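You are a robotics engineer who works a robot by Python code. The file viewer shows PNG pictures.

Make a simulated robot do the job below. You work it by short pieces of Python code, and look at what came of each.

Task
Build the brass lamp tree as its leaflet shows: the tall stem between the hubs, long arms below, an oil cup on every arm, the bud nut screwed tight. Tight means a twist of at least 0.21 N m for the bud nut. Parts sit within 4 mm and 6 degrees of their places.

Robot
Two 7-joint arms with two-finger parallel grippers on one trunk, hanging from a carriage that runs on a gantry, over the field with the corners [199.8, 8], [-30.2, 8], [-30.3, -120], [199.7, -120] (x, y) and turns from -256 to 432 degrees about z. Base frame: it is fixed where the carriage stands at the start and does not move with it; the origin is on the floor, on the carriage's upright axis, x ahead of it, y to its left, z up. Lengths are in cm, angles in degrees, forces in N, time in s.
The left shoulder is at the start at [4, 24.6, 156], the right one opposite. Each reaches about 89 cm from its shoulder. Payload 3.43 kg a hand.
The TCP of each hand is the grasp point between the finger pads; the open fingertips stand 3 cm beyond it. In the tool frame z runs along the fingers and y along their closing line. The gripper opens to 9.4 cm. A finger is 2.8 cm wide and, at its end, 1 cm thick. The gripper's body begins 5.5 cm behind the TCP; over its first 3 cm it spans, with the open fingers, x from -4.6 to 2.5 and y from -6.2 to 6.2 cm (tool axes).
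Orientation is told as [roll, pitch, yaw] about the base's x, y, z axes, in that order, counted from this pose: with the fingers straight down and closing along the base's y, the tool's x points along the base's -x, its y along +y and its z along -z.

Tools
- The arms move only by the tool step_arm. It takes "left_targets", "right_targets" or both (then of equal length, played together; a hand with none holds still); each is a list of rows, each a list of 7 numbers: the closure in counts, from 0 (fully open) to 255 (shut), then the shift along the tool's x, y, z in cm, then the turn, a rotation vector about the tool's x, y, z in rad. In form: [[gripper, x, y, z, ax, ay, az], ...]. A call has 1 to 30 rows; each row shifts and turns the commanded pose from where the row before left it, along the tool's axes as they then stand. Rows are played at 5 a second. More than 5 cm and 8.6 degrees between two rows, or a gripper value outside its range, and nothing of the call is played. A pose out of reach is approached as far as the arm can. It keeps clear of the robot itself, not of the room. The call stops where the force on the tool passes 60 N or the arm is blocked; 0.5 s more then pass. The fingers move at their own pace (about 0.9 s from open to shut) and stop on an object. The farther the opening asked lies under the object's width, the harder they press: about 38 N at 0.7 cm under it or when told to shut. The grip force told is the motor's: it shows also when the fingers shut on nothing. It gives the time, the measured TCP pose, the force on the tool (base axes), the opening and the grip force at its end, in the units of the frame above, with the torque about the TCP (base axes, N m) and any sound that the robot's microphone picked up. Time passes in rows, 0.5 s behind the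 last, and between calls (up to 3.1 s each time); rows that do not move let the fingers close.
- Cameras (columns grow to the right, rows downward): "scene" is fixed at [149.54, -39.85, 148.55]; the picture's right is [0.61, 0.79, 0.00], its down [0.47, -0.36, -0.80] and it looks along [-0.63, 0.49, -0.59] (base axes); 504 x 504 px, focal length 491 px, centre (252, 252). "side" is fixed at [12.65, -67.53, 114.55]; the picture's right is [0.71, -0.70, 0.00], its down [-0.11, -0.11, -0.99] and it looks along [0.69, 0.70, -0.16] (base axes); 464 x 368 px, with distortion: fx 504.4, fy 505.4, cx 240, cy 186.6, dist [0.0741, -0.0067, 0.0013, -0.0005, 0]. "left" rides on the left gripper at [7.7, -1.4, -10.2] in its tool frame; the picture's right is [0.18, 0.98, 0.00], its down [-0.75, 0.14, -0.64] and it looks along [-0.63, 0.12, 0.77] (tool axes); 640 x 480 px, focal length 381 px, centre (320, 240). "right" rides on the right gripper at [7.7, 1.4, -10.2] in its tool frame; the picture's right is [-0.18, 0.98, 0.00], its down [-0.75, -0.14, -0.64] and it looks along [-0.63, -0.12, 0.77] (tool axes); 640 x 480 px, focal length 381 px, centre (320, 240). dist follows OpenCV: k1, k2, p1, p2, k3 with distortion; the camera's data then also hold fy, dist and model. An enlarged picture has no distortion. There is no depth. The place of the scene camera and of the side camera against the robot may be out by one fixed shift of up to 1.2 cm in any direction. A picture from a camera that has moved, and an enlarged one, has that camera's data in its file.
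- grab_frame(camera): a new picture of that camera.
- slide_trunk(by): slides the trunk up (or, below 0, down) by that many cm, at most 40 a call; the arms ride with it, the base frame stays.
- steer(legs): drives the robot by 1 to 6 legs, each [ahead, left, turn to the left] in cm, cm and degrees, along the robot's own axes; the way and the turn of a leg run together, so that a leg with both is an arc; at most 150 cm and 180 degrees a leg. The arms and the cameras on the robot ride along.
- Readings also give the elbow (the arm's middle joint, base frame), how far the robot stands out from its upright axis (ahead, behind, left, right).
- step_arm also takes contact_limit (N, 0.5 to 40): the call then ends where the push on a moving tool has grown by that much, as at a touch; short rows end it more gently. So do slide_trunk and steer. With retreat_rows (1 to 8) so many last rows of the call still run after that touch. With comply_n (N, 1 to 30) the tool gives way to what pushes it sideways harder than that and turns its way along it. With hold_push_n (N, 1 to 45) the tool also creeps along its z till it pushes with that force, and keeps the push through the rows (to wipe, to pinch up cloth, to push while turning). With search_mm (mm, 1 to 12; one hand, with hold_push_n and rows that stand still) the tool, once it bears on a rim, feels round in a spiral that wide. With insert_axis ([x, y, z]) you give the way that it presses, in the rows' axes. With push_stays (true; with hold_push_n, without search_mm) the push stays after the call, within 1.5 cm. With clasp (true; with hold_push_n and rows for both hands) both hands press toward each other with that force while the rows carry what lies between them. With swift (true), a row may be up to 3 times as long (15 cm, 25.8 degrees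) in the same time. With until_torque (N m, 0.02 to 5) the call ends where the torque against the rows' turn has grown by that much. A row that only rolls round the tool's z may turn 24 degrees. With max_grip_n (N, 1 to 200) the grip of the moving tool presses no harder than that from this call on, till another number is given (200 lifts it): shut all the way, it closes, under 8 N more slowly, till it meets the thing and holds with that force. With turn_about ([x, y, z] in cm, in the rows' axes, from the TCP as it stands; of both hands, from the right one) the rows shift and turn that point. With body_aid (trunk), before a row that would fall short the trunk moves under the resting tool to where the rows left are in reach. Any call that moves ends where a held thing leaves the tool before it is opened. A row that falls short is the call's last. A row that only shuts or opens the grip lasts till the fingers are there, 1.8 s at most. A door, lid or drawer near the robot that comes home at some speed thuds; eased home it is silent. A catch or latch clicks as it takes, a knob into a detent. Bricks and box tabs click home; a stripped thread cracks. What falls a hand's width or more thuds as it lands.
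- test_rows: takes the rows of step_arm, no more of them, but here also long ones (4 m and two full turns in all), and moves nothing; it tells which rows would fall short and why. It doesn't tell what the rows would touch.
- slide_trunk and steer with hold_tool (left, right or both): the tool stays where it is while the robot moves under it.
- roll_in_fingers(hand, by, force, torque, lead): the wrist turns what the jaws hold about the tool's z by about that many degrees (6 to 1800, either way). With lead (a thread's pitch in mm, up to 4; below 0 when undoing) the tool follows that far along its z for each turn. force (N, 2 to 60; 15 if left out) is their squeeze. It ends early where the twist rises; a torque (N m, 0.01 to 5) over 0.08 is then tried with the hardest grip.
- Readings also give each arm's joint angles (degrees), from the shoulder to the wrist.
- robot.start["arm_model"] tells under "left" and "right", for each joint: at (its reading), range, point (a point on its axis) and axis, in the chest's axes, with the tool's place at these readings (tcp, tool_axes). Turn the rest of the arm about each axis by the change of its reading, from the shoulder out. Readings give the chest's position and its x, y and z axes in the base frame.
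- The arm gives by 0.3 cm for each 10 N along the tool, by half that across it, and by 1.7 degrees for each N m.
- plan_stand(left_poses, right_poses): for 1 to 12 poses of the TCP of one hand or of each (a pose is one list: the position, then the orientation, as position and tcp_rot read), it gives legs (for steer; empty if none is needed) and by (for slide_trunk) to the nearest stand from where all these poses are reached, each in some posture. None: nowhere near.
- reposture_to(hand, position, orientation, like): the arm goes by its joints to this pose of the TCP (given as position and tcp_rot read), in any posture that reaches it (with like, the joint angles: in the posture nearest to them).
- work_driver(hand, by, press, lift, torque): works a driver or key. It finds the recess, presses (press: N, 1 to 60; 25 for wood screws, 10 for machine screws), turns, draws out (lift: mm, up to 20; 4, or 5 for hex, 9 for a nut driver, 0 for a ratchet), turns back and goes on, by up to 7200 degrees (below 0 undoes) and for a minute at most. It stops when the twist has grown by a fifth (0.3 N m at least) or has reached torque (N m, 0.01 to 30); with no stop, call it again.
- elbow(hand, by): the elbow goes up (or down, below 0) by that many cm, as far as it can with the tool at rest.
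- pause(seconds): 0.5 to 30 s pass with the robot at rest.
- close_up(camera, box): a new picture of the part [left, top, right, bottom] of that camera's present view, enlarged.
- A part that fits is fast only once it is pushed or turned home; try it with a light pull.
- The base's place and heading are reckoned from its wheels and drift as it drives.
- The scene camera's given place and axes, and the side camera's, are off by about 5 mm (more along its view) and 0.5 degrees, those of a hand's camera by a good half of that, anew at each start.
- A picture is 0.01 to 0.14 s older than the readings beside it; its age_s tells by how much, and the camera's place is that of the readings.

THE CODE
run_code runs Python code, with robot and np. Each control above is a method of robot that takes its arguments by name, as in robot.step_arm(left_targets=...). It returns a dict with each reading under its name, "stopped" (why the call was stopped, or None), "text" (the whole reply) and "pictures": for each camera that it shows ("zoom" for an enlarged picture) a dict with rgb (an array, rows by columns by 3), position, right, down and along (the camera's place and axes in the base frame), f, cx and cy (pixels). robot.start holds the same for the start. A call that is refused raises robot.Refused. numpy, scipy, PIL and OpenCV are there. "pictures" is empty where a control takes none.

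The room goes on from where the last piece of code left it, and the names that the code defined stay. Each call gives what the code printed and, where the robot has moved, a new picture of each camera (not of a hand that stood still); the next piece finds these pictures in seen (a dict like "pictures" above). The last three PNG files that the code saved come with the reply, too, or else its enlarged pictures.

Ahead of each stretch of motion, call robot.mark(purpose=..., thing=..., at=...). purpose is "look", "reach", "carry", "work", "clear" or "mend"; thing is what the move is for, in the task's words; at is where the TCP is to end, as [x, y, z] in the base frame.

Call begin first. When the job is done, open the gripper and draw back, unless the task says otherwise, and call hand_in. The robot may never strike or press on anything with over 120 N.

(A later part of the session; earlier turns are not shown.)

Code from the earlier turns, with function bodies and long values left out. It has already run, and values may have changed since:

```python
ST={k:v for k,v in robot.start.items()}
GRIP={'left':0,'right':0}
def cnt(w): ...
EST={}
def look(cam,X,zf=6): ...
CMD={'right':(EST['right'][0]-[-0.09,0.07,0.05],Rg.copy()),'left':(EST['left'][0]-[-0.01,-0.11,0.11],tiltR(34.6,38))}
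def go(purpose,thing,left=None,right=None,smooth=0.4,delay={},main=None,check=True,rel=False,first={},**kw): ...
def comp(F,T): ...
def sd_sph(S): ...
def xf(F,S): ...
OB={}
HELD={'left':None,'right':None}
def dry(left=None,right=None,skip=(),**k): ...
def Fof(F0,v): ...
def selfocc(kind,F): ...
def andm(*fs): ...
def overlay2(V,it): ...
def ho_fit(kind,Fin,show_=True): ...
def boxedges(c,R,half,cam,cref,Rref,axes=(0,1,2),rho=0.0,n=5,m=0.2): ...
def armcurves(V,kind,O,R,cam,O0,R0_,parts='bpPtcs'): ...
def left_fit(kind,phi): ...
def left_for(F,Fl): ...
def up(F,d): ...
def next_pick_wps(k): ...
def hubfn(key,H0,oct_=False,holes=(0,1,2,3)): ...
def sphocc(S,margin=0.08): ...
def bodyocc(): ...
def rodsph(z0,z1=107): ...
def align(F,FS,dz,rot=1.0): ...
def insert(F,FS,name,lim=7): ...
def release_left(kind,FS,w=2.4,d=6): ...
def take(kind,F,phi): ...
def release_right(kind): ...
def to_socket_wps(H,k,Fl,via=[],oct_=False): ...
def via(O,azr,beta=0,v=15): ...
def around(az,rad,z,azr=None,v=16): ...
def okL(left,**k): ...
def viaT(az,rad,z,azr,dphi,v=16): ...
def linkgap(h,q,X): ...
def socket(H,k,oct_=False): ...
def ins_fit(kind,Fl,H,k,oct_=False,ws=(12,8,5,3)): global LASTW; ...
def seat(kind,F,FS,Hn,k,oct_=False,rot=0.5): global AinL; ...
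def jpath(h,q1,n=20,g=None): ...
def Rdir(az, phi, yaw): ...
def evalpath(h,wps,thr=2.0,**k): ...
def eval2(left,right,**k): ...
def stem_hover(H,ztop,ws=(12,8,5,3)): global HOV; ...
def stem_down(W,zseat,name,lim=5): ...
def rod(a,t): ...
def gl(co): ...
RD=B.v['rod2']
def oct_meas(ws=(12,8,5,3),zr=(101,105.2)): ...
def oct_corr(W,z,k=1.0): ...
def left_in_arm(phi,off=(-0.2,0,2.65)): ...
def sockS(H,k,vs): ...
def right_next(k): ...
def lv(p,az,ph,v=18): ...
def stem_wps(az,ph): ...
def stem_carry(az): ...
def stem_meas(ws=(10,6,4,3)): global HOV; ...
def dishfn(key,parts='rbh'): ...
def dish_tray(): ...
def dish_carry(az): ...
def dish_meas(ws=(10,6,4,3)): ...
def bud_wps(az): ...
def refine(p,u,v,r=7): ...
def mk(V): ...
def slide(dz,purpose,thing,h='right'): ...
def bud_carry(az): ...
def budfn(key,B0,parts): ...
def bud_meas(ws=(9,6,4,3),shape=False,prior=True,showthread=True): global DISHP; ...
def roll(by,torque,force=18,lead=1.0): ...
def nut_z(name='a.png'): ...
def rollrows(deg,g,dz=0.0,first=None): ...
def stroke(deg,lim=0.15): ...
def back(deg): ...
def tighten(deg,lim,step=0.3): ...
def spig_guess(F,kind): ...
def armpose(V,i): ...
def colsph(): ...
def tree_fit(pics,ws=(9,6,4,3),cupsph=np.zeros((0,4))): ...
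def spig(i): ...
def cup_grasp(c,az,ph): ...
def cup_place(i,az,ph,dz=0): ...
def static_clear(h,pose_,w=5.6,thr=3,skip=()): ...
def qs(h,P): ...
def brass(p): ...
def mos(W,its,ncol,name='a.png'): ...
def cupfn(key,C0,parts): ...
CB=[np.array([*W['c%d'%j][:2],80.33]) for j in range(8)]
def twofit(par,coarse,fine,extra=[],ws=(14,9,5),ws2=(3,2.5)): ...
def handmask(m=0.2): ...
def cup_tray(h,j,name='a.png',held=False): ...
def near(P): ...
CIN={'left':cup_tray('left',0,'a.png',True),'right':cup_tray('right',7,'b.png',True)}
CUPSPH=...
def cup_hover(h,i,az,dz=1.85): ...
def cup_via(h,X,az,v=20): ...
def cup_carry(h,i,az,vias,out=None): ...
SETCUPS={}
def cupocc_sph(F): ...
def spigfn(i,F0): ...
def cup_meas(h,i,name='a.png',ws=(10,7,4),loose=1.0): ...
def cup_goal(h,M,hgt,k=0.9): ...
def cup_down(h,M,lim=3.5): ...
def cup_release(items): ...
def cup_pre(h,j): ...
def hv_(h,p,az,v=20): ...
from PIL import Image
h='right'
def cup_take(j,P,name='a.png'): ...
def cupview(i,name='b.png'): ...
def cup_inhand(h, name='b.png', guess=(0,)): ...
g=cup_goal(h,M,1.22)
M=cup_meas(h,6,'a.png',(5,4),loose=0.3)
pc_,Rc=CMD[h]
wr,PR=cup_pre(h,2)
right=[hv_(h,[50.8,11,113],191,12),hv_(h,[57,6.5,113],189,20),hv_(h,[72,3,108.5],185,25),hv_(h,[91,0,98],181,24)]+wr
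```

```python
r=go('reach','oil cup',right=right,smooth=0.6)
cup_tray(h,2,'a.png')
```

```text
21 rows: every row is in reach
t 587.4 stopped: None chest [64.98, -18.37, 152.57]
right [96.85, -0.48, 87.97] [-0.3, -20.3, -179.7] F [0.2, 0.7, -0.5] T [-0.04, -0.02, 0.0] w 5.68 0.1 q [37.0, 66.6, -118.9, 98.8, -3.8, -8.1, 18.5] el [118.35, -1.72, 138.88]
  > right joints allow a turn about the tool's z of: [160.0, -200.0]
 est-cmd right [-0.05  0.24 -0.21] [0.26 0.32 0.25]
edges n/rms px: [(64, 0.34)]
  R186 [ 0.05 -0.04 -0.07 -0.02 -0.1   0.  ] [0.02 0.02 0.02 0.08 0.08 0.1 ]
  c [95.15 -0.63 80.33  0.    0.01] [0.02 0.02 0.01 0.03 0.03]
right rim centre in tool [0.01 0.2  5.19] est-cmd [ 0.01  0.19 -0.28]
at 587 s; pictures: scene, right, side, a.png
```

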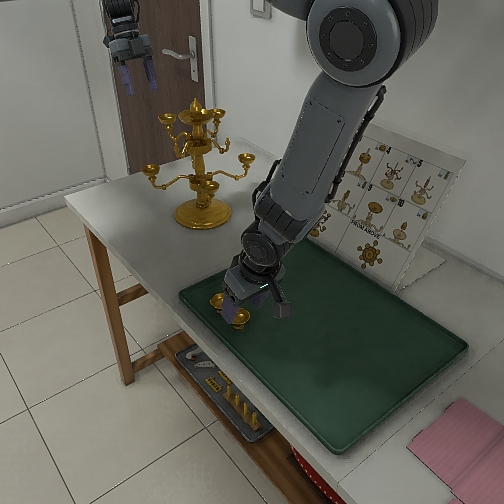

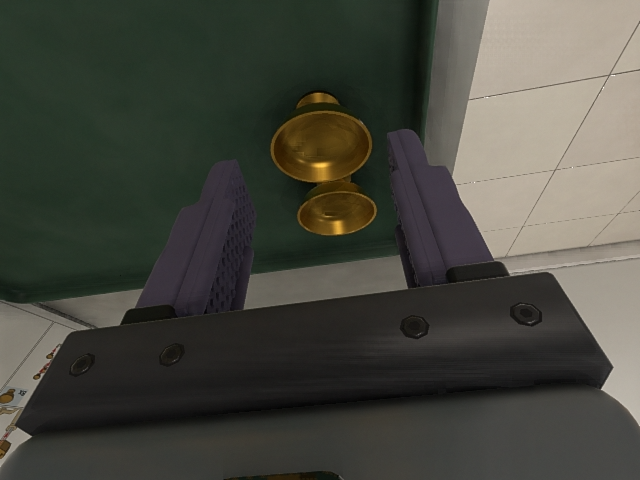

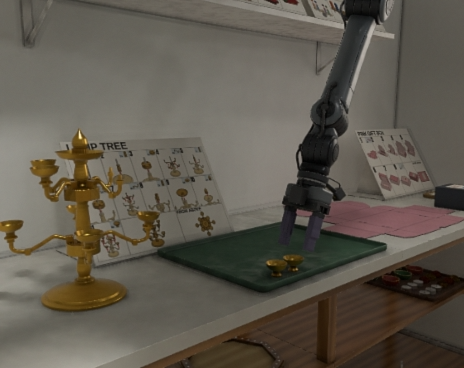

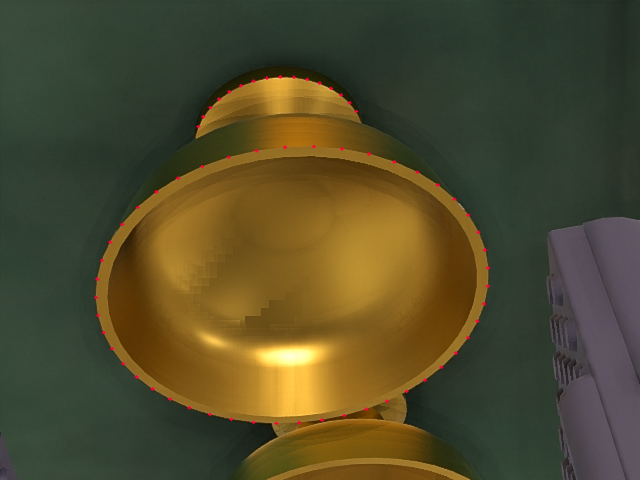

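```python
P2=cup_grasp(CB[2]+[0,0.03,0],180,20)
cup_take(2,P2)
wps=cup_carry(h,4,185,[cup_via(h,[89,4,93],181,22),cup_via(h,[74,16,105.5],184,24)])
dry(right=wps,smooth=0.6,skip=('table',))
```

```text
6 rows: every row is in reach
t 588.9 stopped: None chest [64.94, -18.34, 152.31]
right [95.85, -0.75, 85.09] [0.1, -19.9, 179.7] F [-0.7, -0.1, 0.0] T [0.0, 0.02, 0.02] w 5.68 0.1 q [35.6, 61.3, -120.4, 93.8, -1.4, -8.2, 20.9] el [116.59, -1.01, 136.37]
  > right joints allow a turn about the tool's z of: [160.0, -200.0]
 est-cmd right [-0.01 -0.12 -0.08] [ 0.15  0.13 -0.04]
t 590.5 stopped: None chest [64.94, -18.34, 152.31]
right [95.92, -0.82, 85.11] [0.1, -19.9, 179.7] F [-0.9, -0.7, -0.5] T [0.0, -0.01, -0.03] w 4.29 10.4 q [35.7, 61.4, -120.4, 93.9, -1.4, -8.2, 20.9] el [116.82, -0.45, 136.27]
  > right joints allow a turn about the tool's z of: [160.0, -200.0]
 est-cmd right [ 0.06 -0.09 -0.01] [ 0.15  0.09 -0.02]
edges n/rms px: [(48, 0.29)]
  R188 [-0.01  0.01 -0.01 -0.02 -0.01 -0.  ] [0.06 0.06 0.02 0.1  0.1  0.1 ]
  c [95.17 -0.66 80.33  0.45  0.17] [0.06 0.06 0.01 0.16 0.13]
right rim centre in tool [ 0.05 -0.    2.25] est-cmd [ 0.05 -0.07 -0.01]
axis in tool [-0.34  0.01 -0.94]
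19 rows: every row is in reach
clearances: [((0.78, 0), ('r', 'held', 'cup1')), ((0.93, 18), ('r', 'held', 'arm4')), ((2.04, 0), ('r', 'fing', 'cup1')), ((2.12, 21), ('r', 'held', 'dishp')), ((2.38, 18), ('r', 'fing', 'dishp'))]
at 591 s; pictures: scene, right, side, a.png
```

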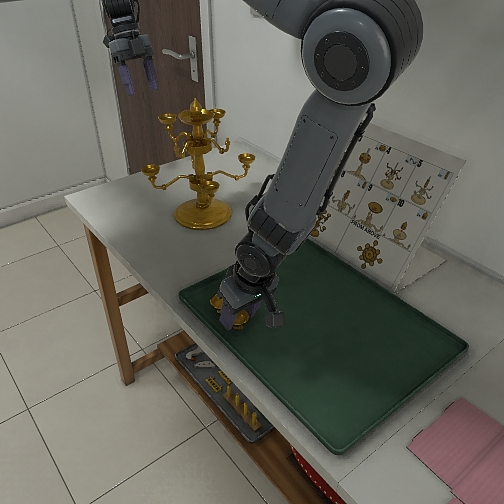

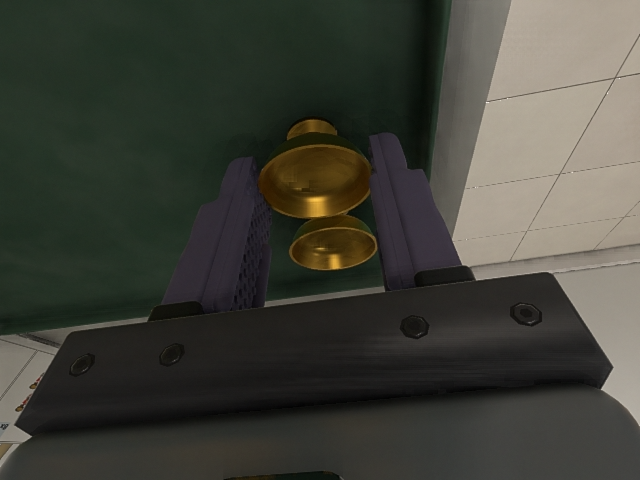

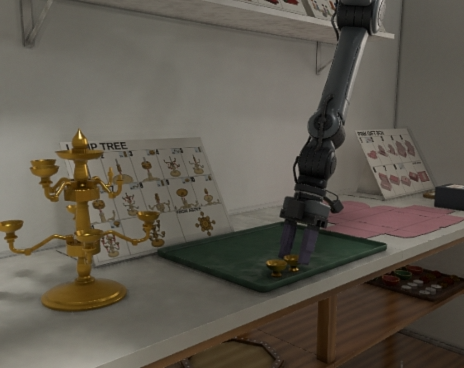

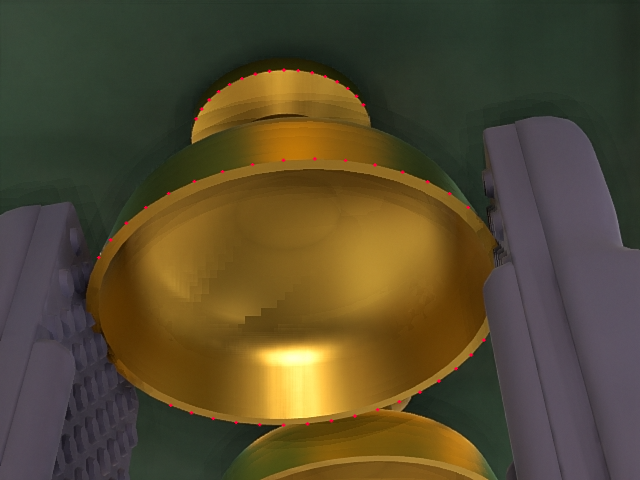

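```python
r=go('carry','oil cup',right=wps,smooth=0.6)
M=cup_meas(h,4,'a.png',(7,5,4),loose=0.3)
```

```text
19 rows: every row is in reach
t 594.6 stopped: None chest [64.94, -18.47, 152.53]
right [65.07, 20.28, 108.65] [1.8, -23.0, -176.0] F [-0.6, 0.1, -0.5] T [0.03, -0.01, -0.02] w 4.28 11.7 q [69.0, 32.4, -99.3, 105.2, -52.6, -12.1, 64.9] el [102.14, 16.83, 140.8]
  > right joints allow a turn about the tool's z of: [110.0, -260.0]
 est-cmd right [ 0.01 -0.12  0.02] [ 0.15  0.22 -0.06]
edges n/rms px: [(65, 0.81), (32, 0.87), (28, 0.48), (31, 0.8), (31, 0.43), (30, 0.41)]
  R189 [ 0.01 -0.01  0.05  0.04  0.05 -0.  ] [0.01 0.01 0.01 0.09 0.09 0.1 ]
  c [ 64.14  20.16 103.94  -1.34   3.06] [0.01 0.01 0.01 0.13 0.13]
  sp [-0.    0.01 -0.01] [0.01 0.01 0.01]
right foot: lateral [ 0.01 -0.13  0.  ] height over collar 1.93 tilt vs spigot [ 0.22 -0.01] est-cmd [ 0.02 -0.13  0.07]
at 595 s; pictures: scene, right, side, a.png
```

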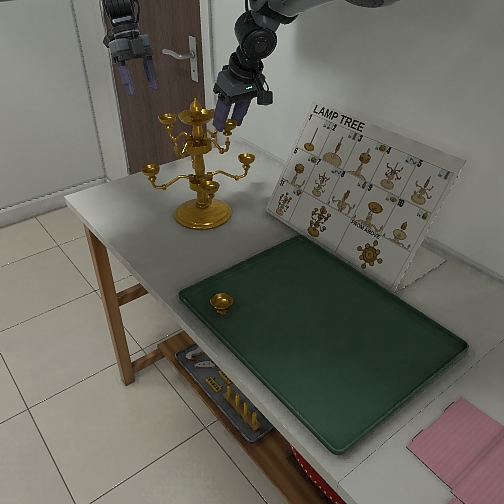

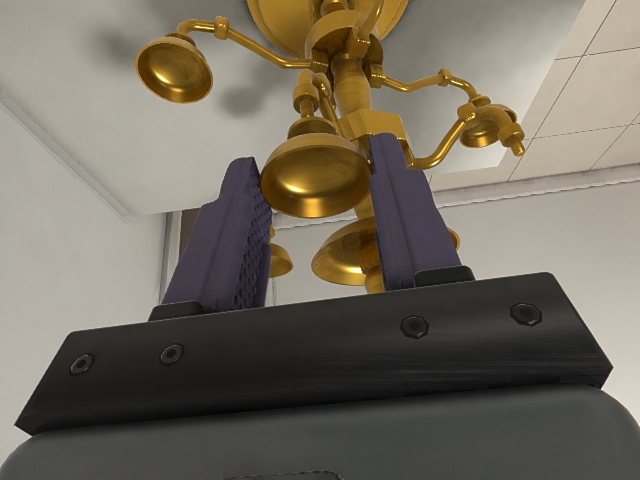

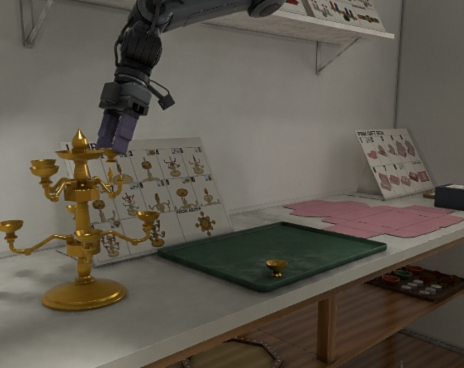

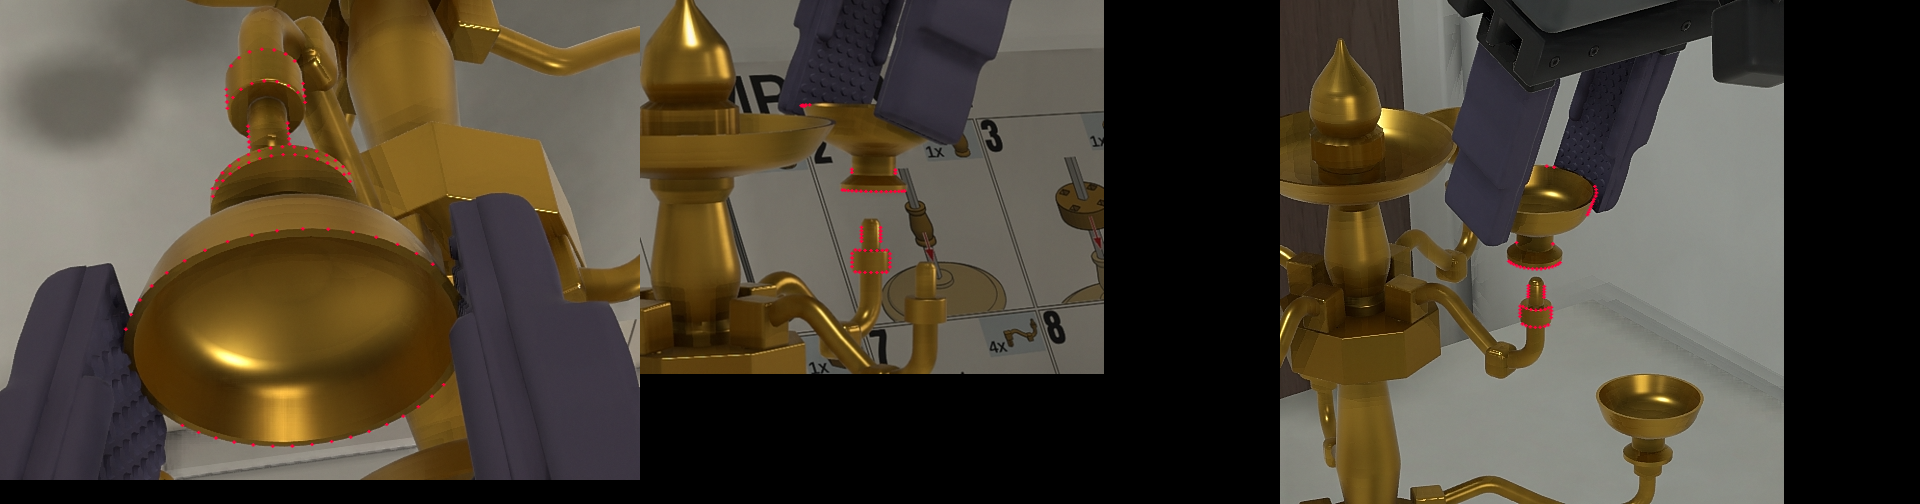

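```python
g=cup_goal(h,M,1.2,0.75); go('carry','oil cup',**{h:[(*g,None,2.0)]})
M=cup_meas(h,4,'a.png',(5,4),loose=0.3)
```

```text
4 rows: every row is in reach
t 595.6 stopped: None chest [64.94, -18.47, 152.53]
right [65.05, 20.39, 107.88] [1.8, -23.0, -176.0] F [0.5, -0.5, 0.0] T [-0.05, 0.05, 0.03] w 4.28 11.3 q [68.3, 32.2, -99.7, 104.2, -51.8, -12.3, 63.9] el [102.27, 16.82, 140.56]
  > right joints allow a turn about the tool's z of: [120.0, -260.0]
 est-cmd right [-0.   -0.03 -0.02] [ 0.18  0.21 -0.08]
edges n/rms px: [(64, 0.95), (22, 0.93), (22, 0.35), (32, 0.79), (33, 0.47), (30, 0.61)]
  R190 [ 0.05 -0.04 -0.01 -0.    0.02  0.  ] [0.01 0.01 0.01 0.09 0.09 0.1 ]
  c [ 64.16  20.17 103.18  -1.37   2.95] [0.01 0.01 0.01 0.13 0.14]
  sp [-0.    0.02 -0.01] [0.01 0.01 0.01]
right foot: lateral [ 0.06 -0.11 -0.  ] height over collar 1.18 tilt vs spigot [ 0.2  -0.12] est-cmd [ 0.05 -0.07 -0.02]
at 596 s; pictures: scene, right, side, a.png
```

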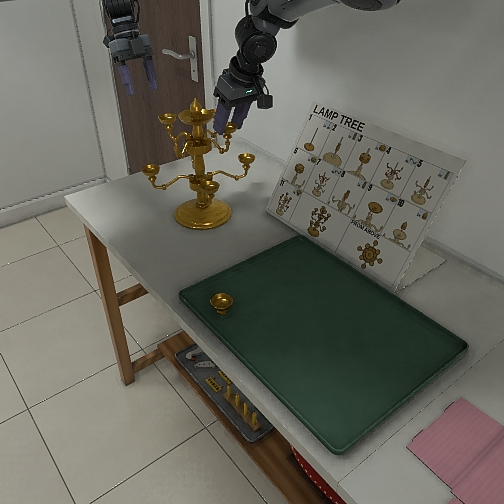

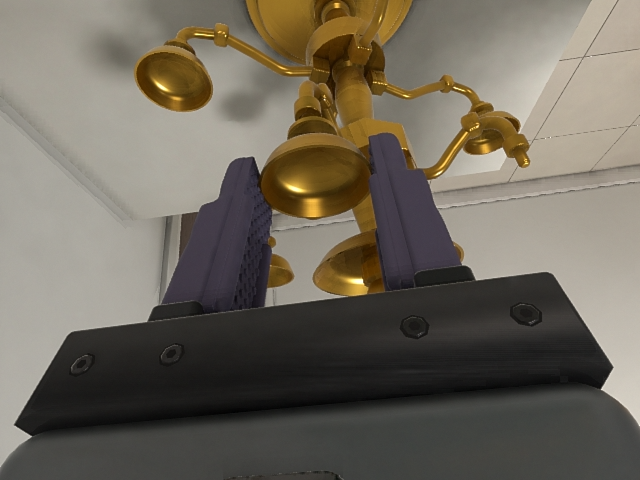

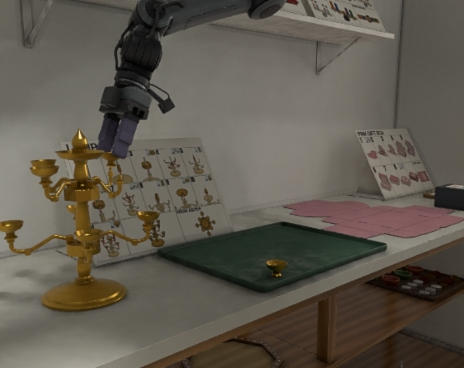

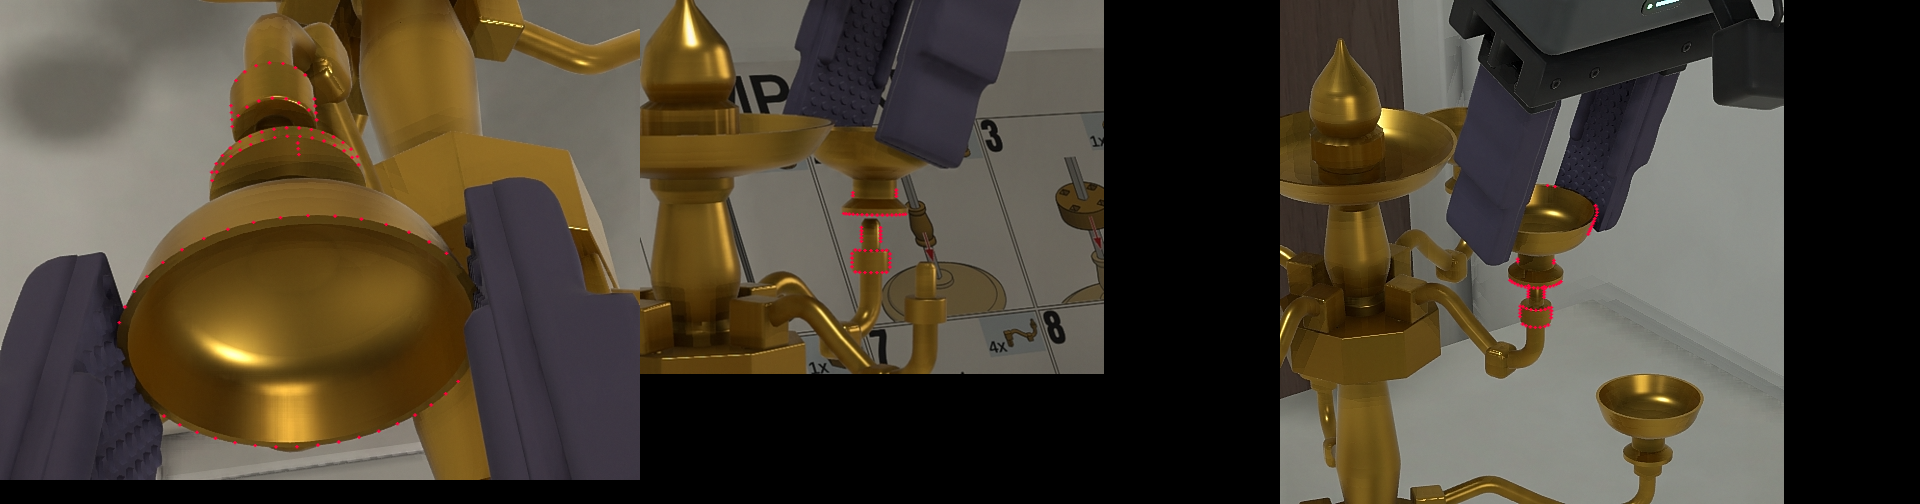

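```python
hg=cup_down(h,M);cupview(4)
pc_,Rc=CMD[h];print([static_clear(h,(pc_-d*Rc[:,2],Rc),5.7,skip=('arm4',)) for d in (0,2,4)])
```

```text
t 597.2 stopped: None chest [64.95, -18.47, 152.54]
right [65.02, 20.5, 106.69] [1.8, -23.0, -176.0] F [0.1, -0.5, 2.2] T [-0.02, -0.01, -0.01] w 4.28 10.9 q [67.1, 31.4, -100.1, 102.4, -50.7, -12.5, 62.4] el [101.54, 16.73, 140.0]
  > right joints allow a turn about the tool's z of: [120.0, -250.0]
 est-cmd right [-0.    0.11  0.19] [ 0.17  0.16 -0.1 ]
height now -0.009893926576600154
[[(('fing', 'dishp'), 2.4)], [], []]
at 597 s; pictures: scene, right, side, b.png
```

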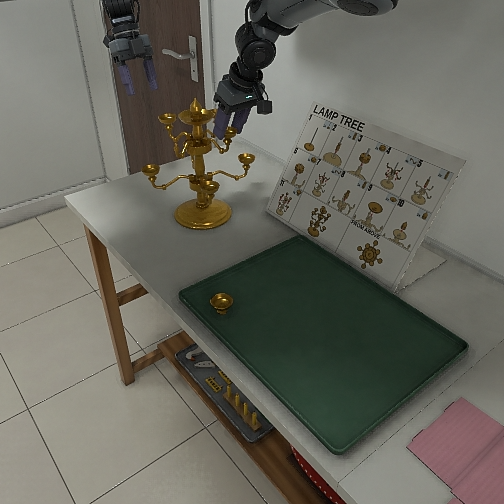

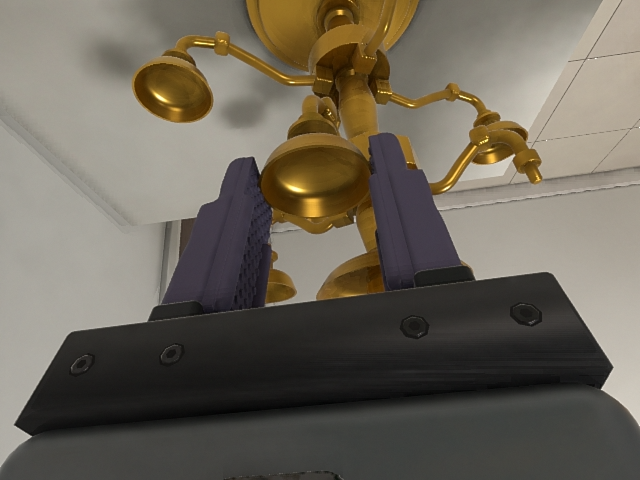

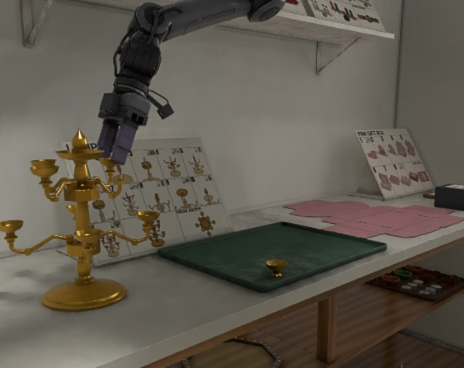

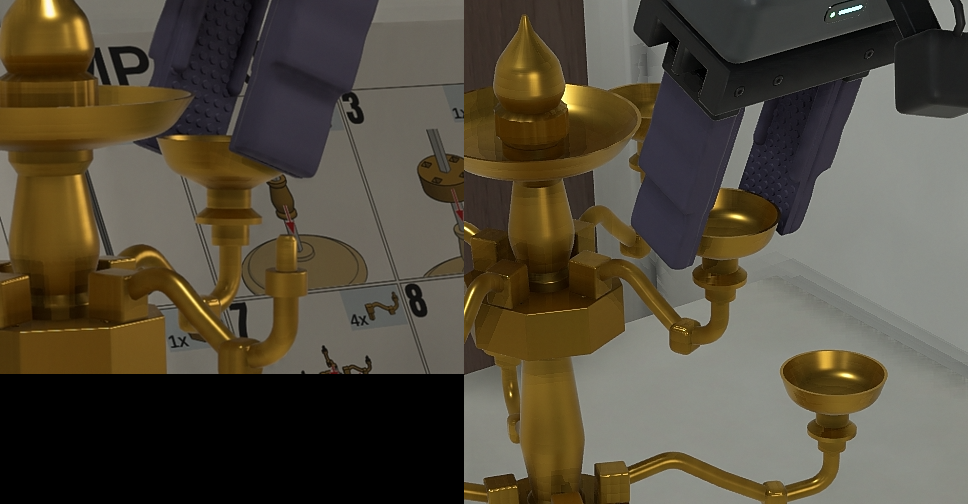

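```python
cup_release({h:4})
wr,PR=cup_pre(h,1)
right=[hv_(h,[72,17,110.5],184,16),hv_(h,[86,5.5,99.5],181,24)]+wr
dry(right=right,smooth=0.6)
cupview(4)
```

```text
6 rows: every row is in reach
t 599.2 stopped: None chest [65.0, -18.43, 152.32]
right [66.5, 20.63, 110.26] [1.8, -23.0, -176.0] F [0.1, 0.3, 0.2] T [0.0, 0.02, 0.0] w 5.68 0.1 q [71.3, 35.1, -99.3, 108.0, -53.6, -10.6, 65.8] el [103.79, 16.61, 142.32]
  > right joints allow a turn about the tool's z of: [110.0, -250.0]
 est-cmd right [-0.01 -0.02  0.  ] [ 0.16  0.15 -0.02]
16 rows: every row is in reach
clearances: [((2.25, 15), ('r', 'fing', 'cup1'))]
at 599 s; pictures: scene, right, side, b.png
```

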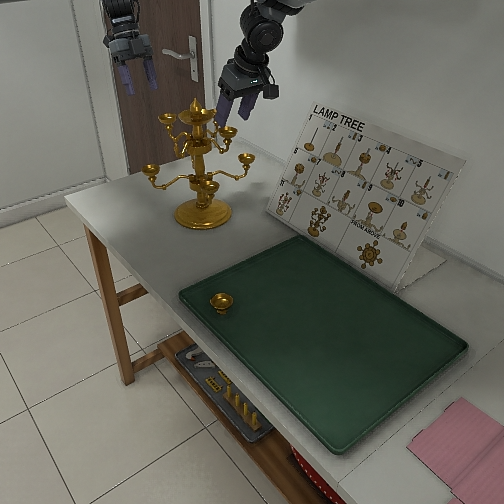

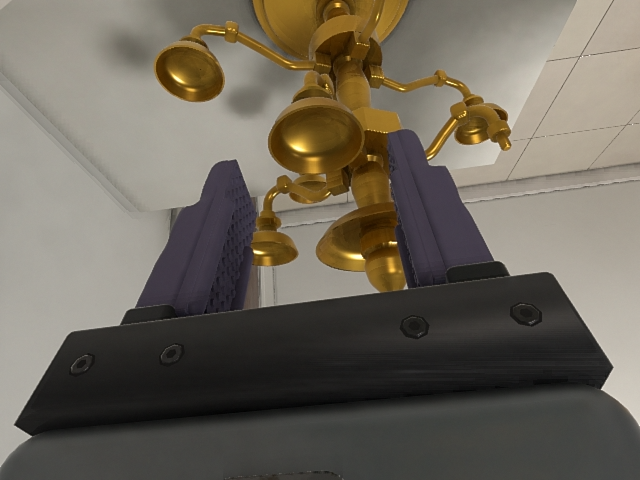

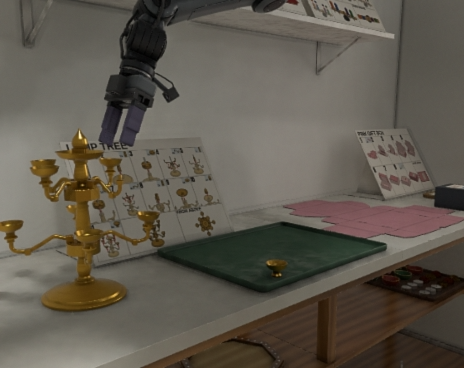

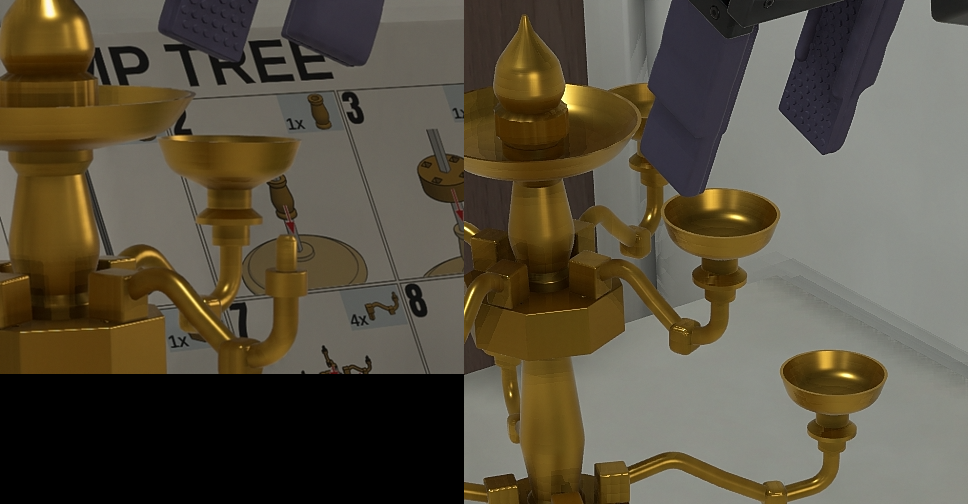

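```python
r=go('reach','oil cup',right=right,smooth=0.6)
cup_tray(h,1,'a.png')
```

```text
16 rows: every row is in reach
t 602.9 stopped: None chest [64.95, -18.5, 152.35]
right [91.54, -0.51, 88.13] [0.0, -20.1, -179.8] F [0.6, -0.6, -0.3] T [-0.02, 0.01, 0.03] w 5.68 0.1 q [38.3, 61.9, -119.5, 102.6, -4.9, -15.5, 22.2] el [116.8, -0.27, 136.85]
  > right joints allow a turn about the tool's z of: [160.0, -200.0]
 est-cmd right [-0.05  0.16  0.03] [-0.05  0.16  0.27]
edges n/rms px: [(64, 0.35)]
  R193 [-0.04 -0.02 -0.04 -0.02 -0.1   0.  ] [0.02 0.02 0.02 0.08 0.08 0.1 ]
  c [89.76 -0.62 80.33  0.    0.01] [0.02 0.02 0.01 0.03 0.03]
right rim centre in tool [0.19 0.12 5.41] est-cmd [-0.09  0.14 -0.01]
at 603 s; pictures: scene, right, side, a.png
```

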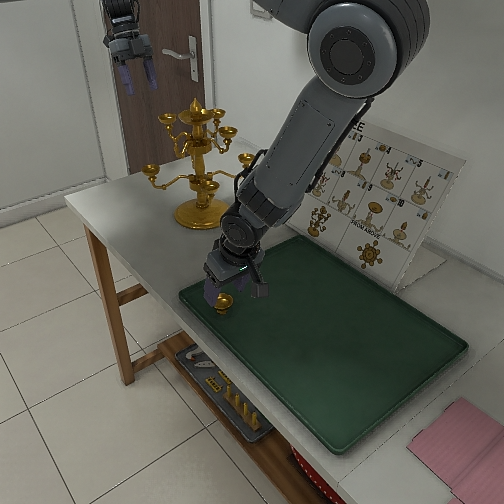

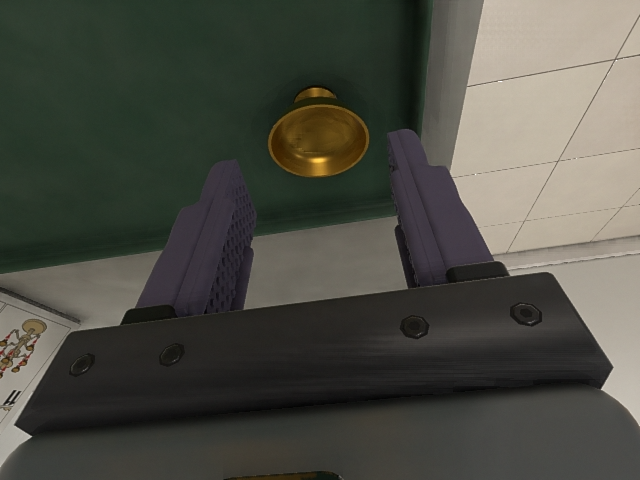

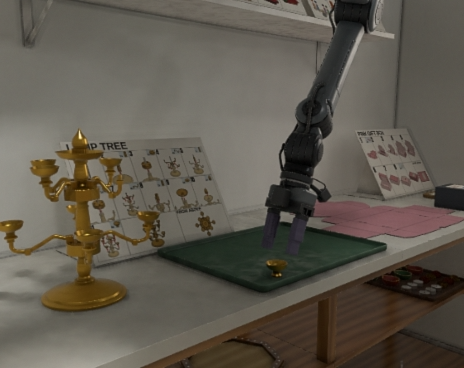

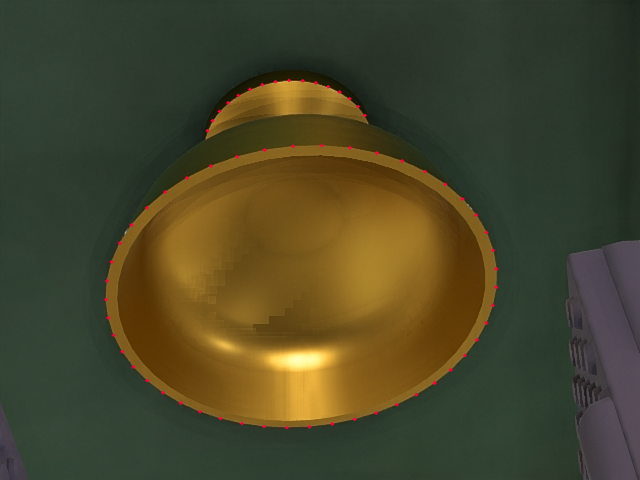

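```python
P1=cup_grasp(CB[1]+[0,0.03,0],180,20)
cup_take(1,P1)
wps=cup_carry(h,7,132,[cup_via(h,[83,0.5,93],172,22),cup_via(h,[67.5,4.5,105.5],143,24)])
dry(right=wps,smooth=0.6,skip=('table',))
```

```text
6 rows: every row is in reach
t 604.4 stopped: None chest [64.93, -18.5, 152.35]
right [90.32, -0.46, 85.04] [0.1, -20.2, 179.7] F [-0.5, -0.3, -0.5] T [0.0, 0.0, 0.0] w 5.68 0.0 q [35.1, 56.7, -118.6, 96.3, -3.0, -14.6, 23.3] el [114.5, 0.47, 134.24]
  > right joints allow a turn about the tool's z of: [160.0, -200.0]
 est-cmd right [-0.04  0.09 -0.03] [-0.17  0.29  0.04]
t 606.0 stopped: None chest [64.94, -18.5, 152.35]
right [90.34, -0.45, 85.05] [-0.3, -20.1, 179.9] F [0.4, -0.6, 1.0] T [0.04, 0.0, -0.02] w 4.28 10.8 q [35.0, 56.7, -118.5, 96.5, -2.7, -15.2, 23.0] el [115.21, 0.38, 134.41]
  > right joints allow a turn about the tool's z of: [160.0, -200.0]
 est-cmd right [-0.1   0.1  -0.05] [0.21 0.05 0.05]
edges n/rms px: [(48, 0.22)]
  R195 [ 0.03 -0.05 -0.01 -0.   -0.02  0.  ] [0.06 0.06 0.02 0.1  0.1  0.1 ]
  c [89.7  -0.53 80.33 -0.17  0.32] [0.06 0.06 0.01 0.16 0.13]
right rim centre in tool [ 0.1  -0.    2.19] est-cmd [-0.07  0.05 -0.06]
axis in tool [-0.34 -0.01 -0.94]
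18 rows: every row is in reach
clearances: [((0.93, 17), ('r', 'held', 'arm7')), ((2.11, 20), ('r', 'held', 'dishp')), ((2.22, 20), ('r', 'fing', 'dishp'))]
at 606 s; pictures: scene, right, side, a.png
```

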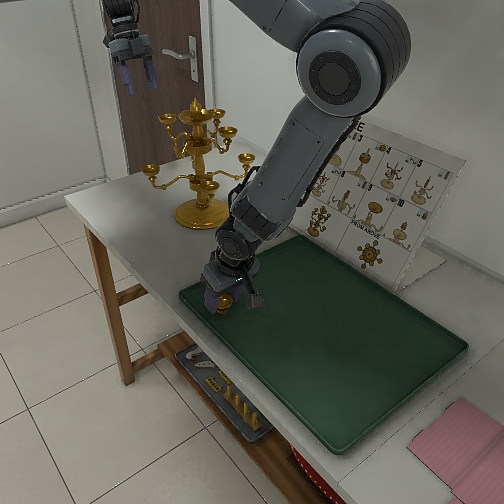

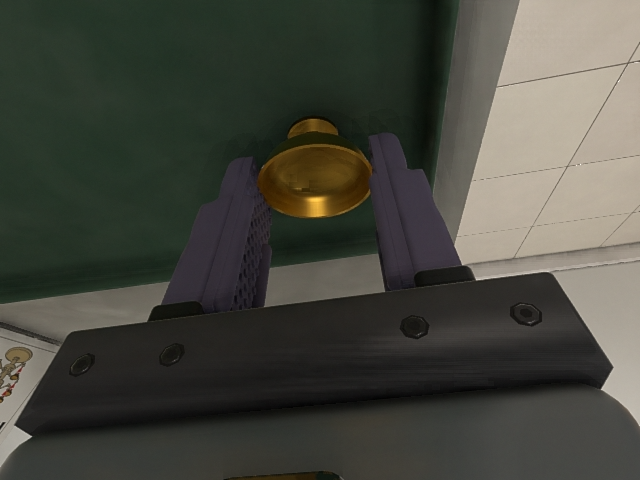

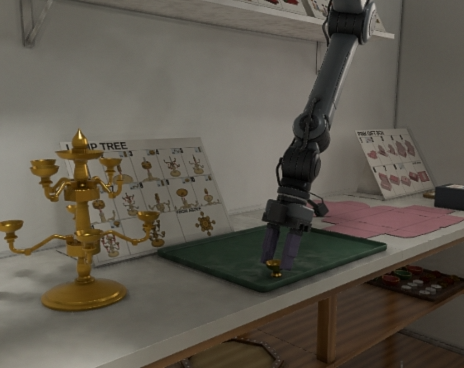

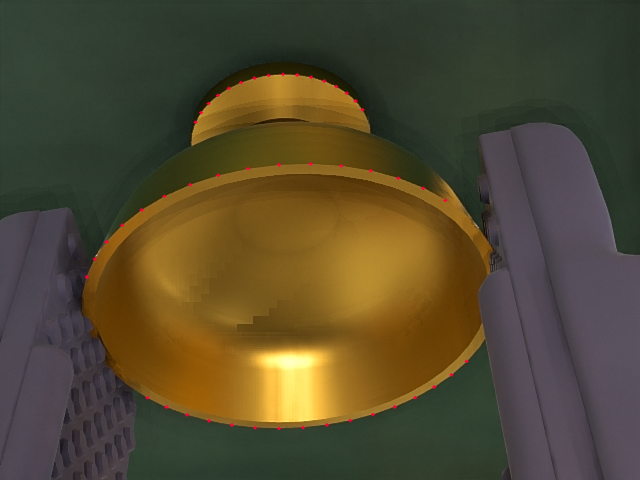

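```python
r=go('carry','oil cup',right=wps,smooth=0.6)
M=cup_meas(h,7,'a.png',(7,5,4),loose=0.3)
```

```text
18 rows: every row is in reach
t 609.9 stopped: None chest [65.07, -18.41, 152.12]
right [60.08, 8.5, 108.72] [-1.5, -22.8, 132.4] F [-0.3, -0.2, -0.3] T [0.0, 0.03, -0.01] w 4.28 10.7 q [68.6, 9.0, -110.5, 119.3, -71.8, -52.2, 158.6] el [88.98, 18.85, 138.92]
  > right joints allow a turn about the tool's z of: [20.0, -350.0]
 est-cmd right [ 0.08 -0.01  0.11] [0.04 0.07 0.1 ]
edges n/rms px: [(64, 0.86), (29, 0.89), (39, 0.61), (32, 0.8), (36, 0.58), (31, 0.6)]
  R196 [-0.03  0.01 -0.1   0.03 -0.01 -0.  ] [0.01 0.01 0.01 0.09 0.09 0.1 ]
  c [ 59.55   9.25 103.86   2.72   1.08] [0.01 0.01 0.01 0.13 0.12]
  sp [ 0.02  0.02 -0.01] [0.01 0.01 0.01]
right foot: lateral [ 0.04 -0.05 -0.  ] height over collar 1.87 tilt vs spigot [-0.24 -0.24] est-cmd [ 0.05 -0.01  0.01]
at 610 s; pictures: scene, right, side, a.png
```

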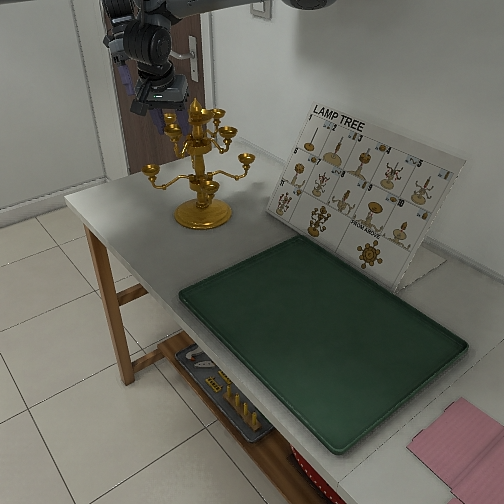

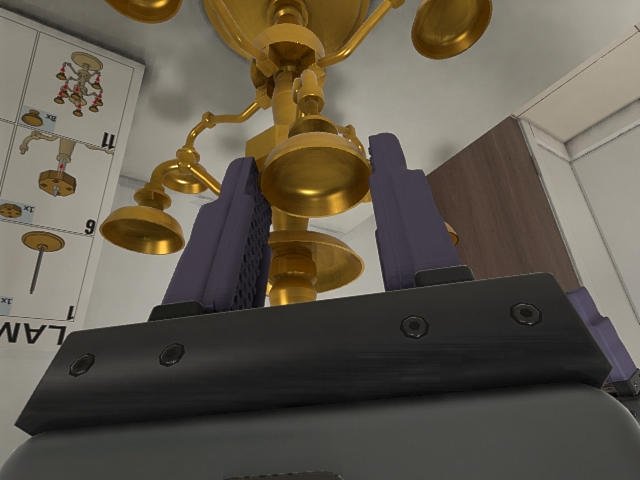

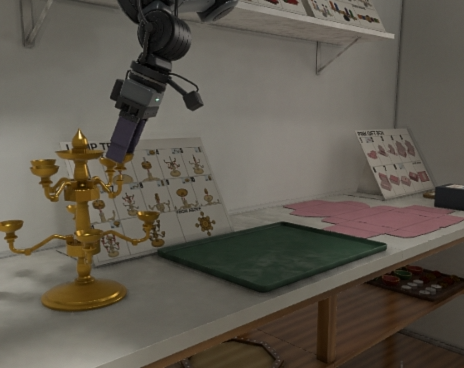

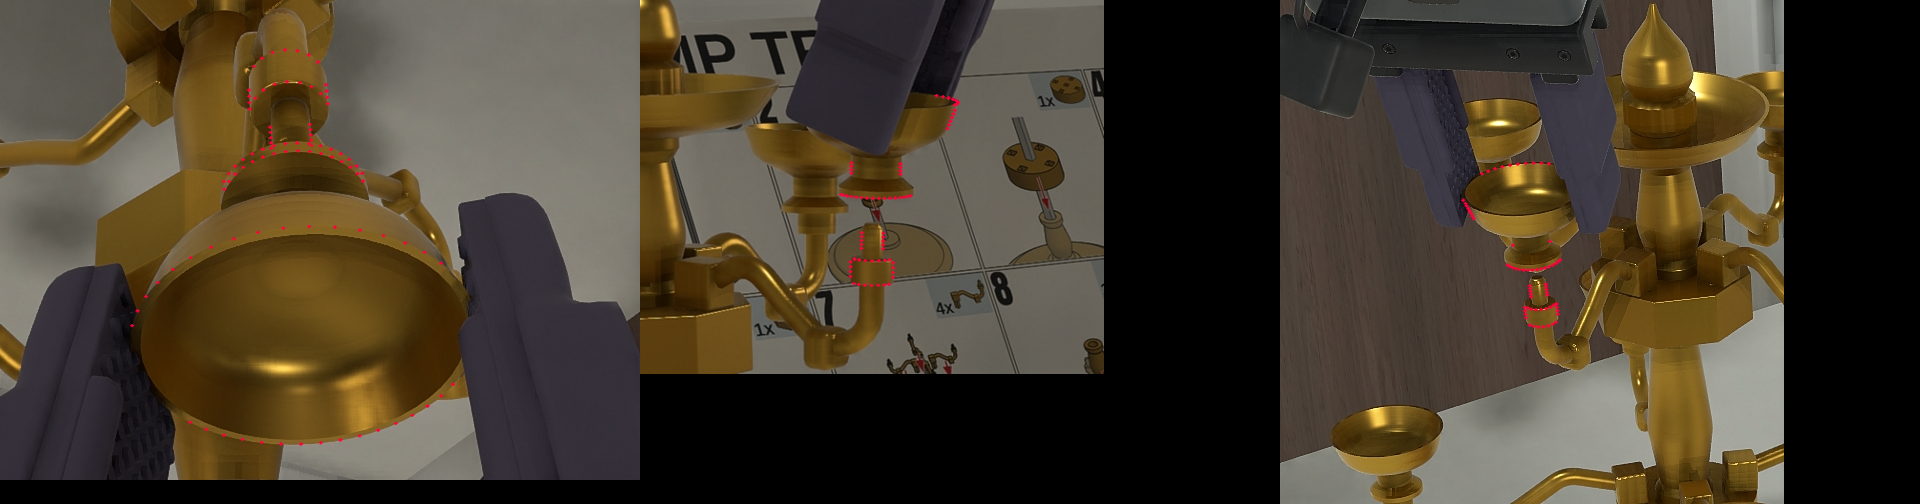

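```python
p_,R_=cup_goal(h,M,1.1,0.9)
r=go('carry','oil cup',**{h:[(p_,R_,None,2.0),(p_-1.3*M['sax'],R_,None,1.5)]},smooth=0.2,contact_limit=3.5)
print('height now',(comp(EST[h],CIN[h])[0]-M['sp'])@M['sax']);cupview(7)
pc_,Rc=CMD[h];print([static_clear(h,(pc_-d*Rc[:,2],Rc),5.7,skip=('arm7',)) for d in (0,2,4)])
```

```text
8 rows: every row is in reach
t 611.8 stopped: None chest [65.07, -18.41, 152.12]
right [59.91, 8.67, 106.81] [-1.4, -22.8, 132.5] F [-0.1, 0.3, 0.2] T [-0.02, 0.01, -0.02] w 4.28 10.6 q [66.9, 9.8, -112.1, 116.8, -66.4, -53.5, 152.8] el [89.56, 18.47, 137.75]
  > right joints allow a turn about the tool's z of: [240.0, -350.0]
 est-cmd right [-0.03 -0.02  0.27] [-0.03  0.19  0.28]
height now 0.07943516230417719
[[(('fing', 'dishp'), 2.2)], [(('fing', 'dishp'), 2.9)], []]
at 612 s; pictures: scene, right, side, b.png
```

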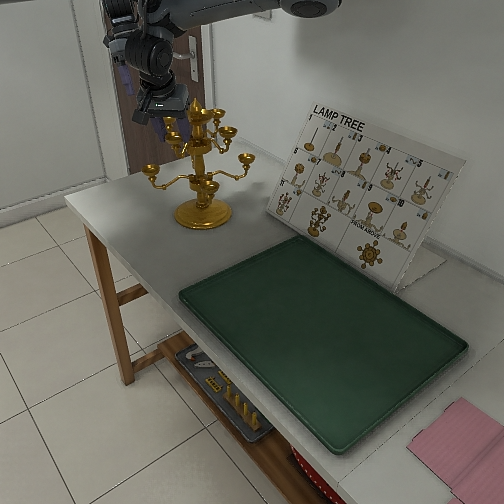

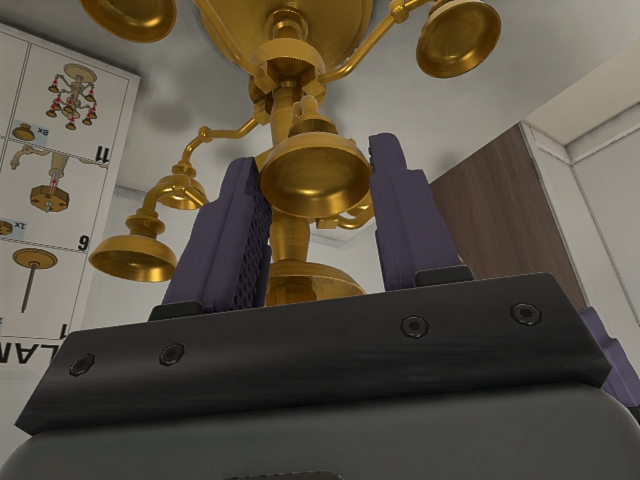

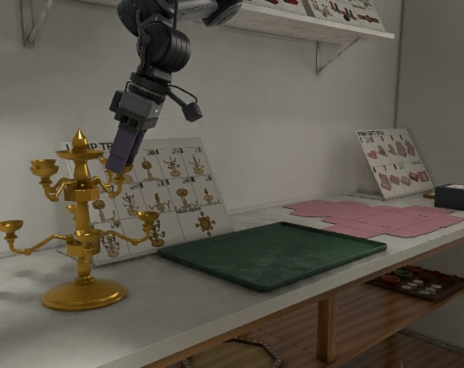

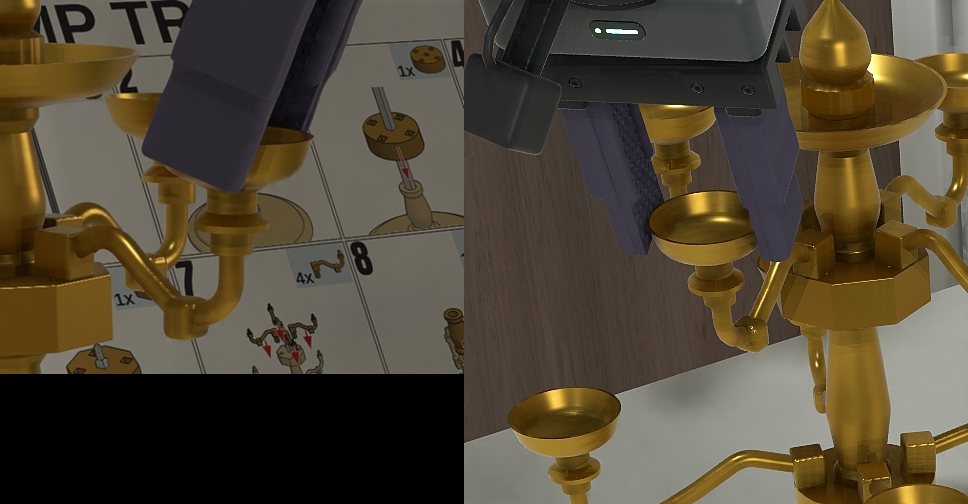

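```python
s_,Rs_=spig(7);SETCUPS[7]=(s_,Rs_);HELD[h]=None;OB['set7']=sd_sph(xf((s_,Rs_),CUPSPH))
pc_,Rc=CMD[h]
right=[(pc_-4.2*Rc[:,2],None,None,8),hv_(h,[67,4,112],142,14),hv_(h,[78,2,111],160,14)]
g0=GRIP[h];GRIP[h]=int(round(cnt(5.7)));w0=ST['right_grip_width'];ST['right_grip_width']=5.7
dry(right=right,smooth=0.4);GRIP[h]=g0;ST['right_grip_width']=w0
```

```text
12 rows: right hand would fall short: row 11 (row 11: joint 4 at its end (1 is at the shoulder); short by 1.5 cm and 2.0 degrees; the last pose is in reach with the trunk moved by 5.0 cm; with body_aid the robot looks for a place from which the rows are in reach)
clearances: [((0.55, 0), ('r', 'fing', 'set7')), ((2.23, 0), ('r', 'fing', 'dishp'))]
at 612 s; pictures: scene, side
```

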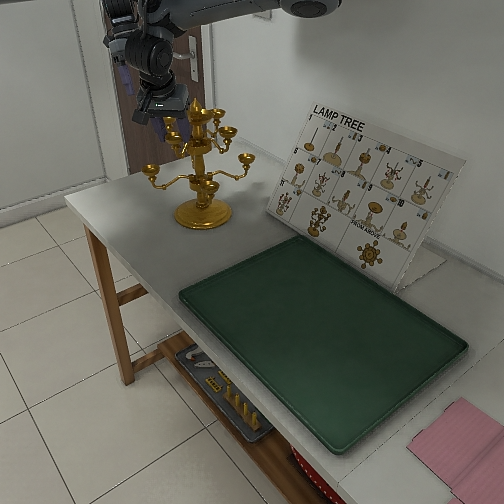

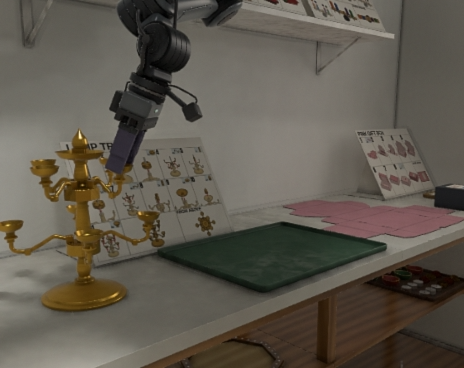

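```python
right=[(pc_-4.2*Rc[:,2],None,None,8),hv_(h,[67.5,6,111],145,14),hv_(h,[80,8,107],168,14)]
g0=GRIP[h];GRIP[h]=int(round(cnt(5.7)));w0=ST['right_grip_width'];ST['right_grip_width']=5.7
dry(right=right,smooth=0.4);GRIP[h]=g0;ST['right_grip_width']=w0
```

```text
12 rows: every row is in reach
clearances: [((0.55, 1), ('r', 'fing', 'set7')), ((2.23, 0), ('r', 'fing', 'dishp'))]
at 612 s; pictures: scene, side
```

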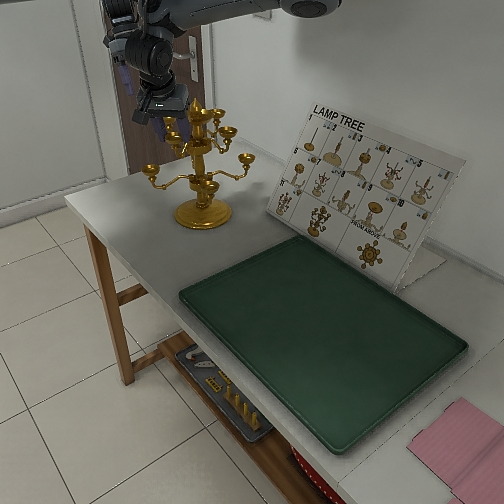

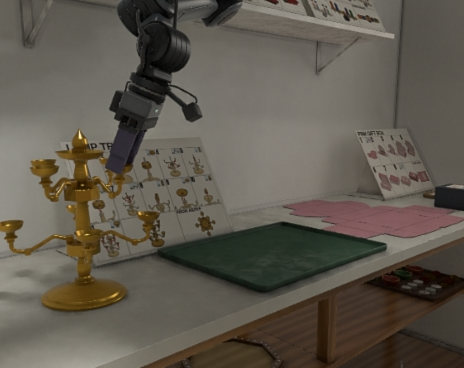

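```python
r=go('clear','oil cup',right=right,smooth=0.4,first={h:5.7})
ims=[look(c,np.array([*RD[:2],95.5]),3.0)['rgb'] for c in('side','scene')]
for a,n in zip(ims,('b.png','c.png')): Image.fromarray(a).resize((a.shape[1]*2,a.shape[0]*2),Image.LANCZOS).save(n)
```

```text
13 rows: every row is in reach
t 615.2 stopped: None chest [64.99, -18.44, 152.29]
right [80.0, 7.94, 107.14] [-0.1, -20.1, 168.2] F [-0.3, 0.0, 0.1] T [0.01, -0.03, -0.03] w 5.67 0.1 q [71.2, 59.9, -121.5, 132.9, -33.5, -32.3, 66.7] el [115.67, 7.38, 144.74]
  > right joints allow a turn about the tool's z of: [110.0, -240.0]
 est-cmd right [ 0.   -0.09  0.1 ] [0.06 0.09 0.21]
at 615 s; pictures: scene, right, side, b.png, c.png
```

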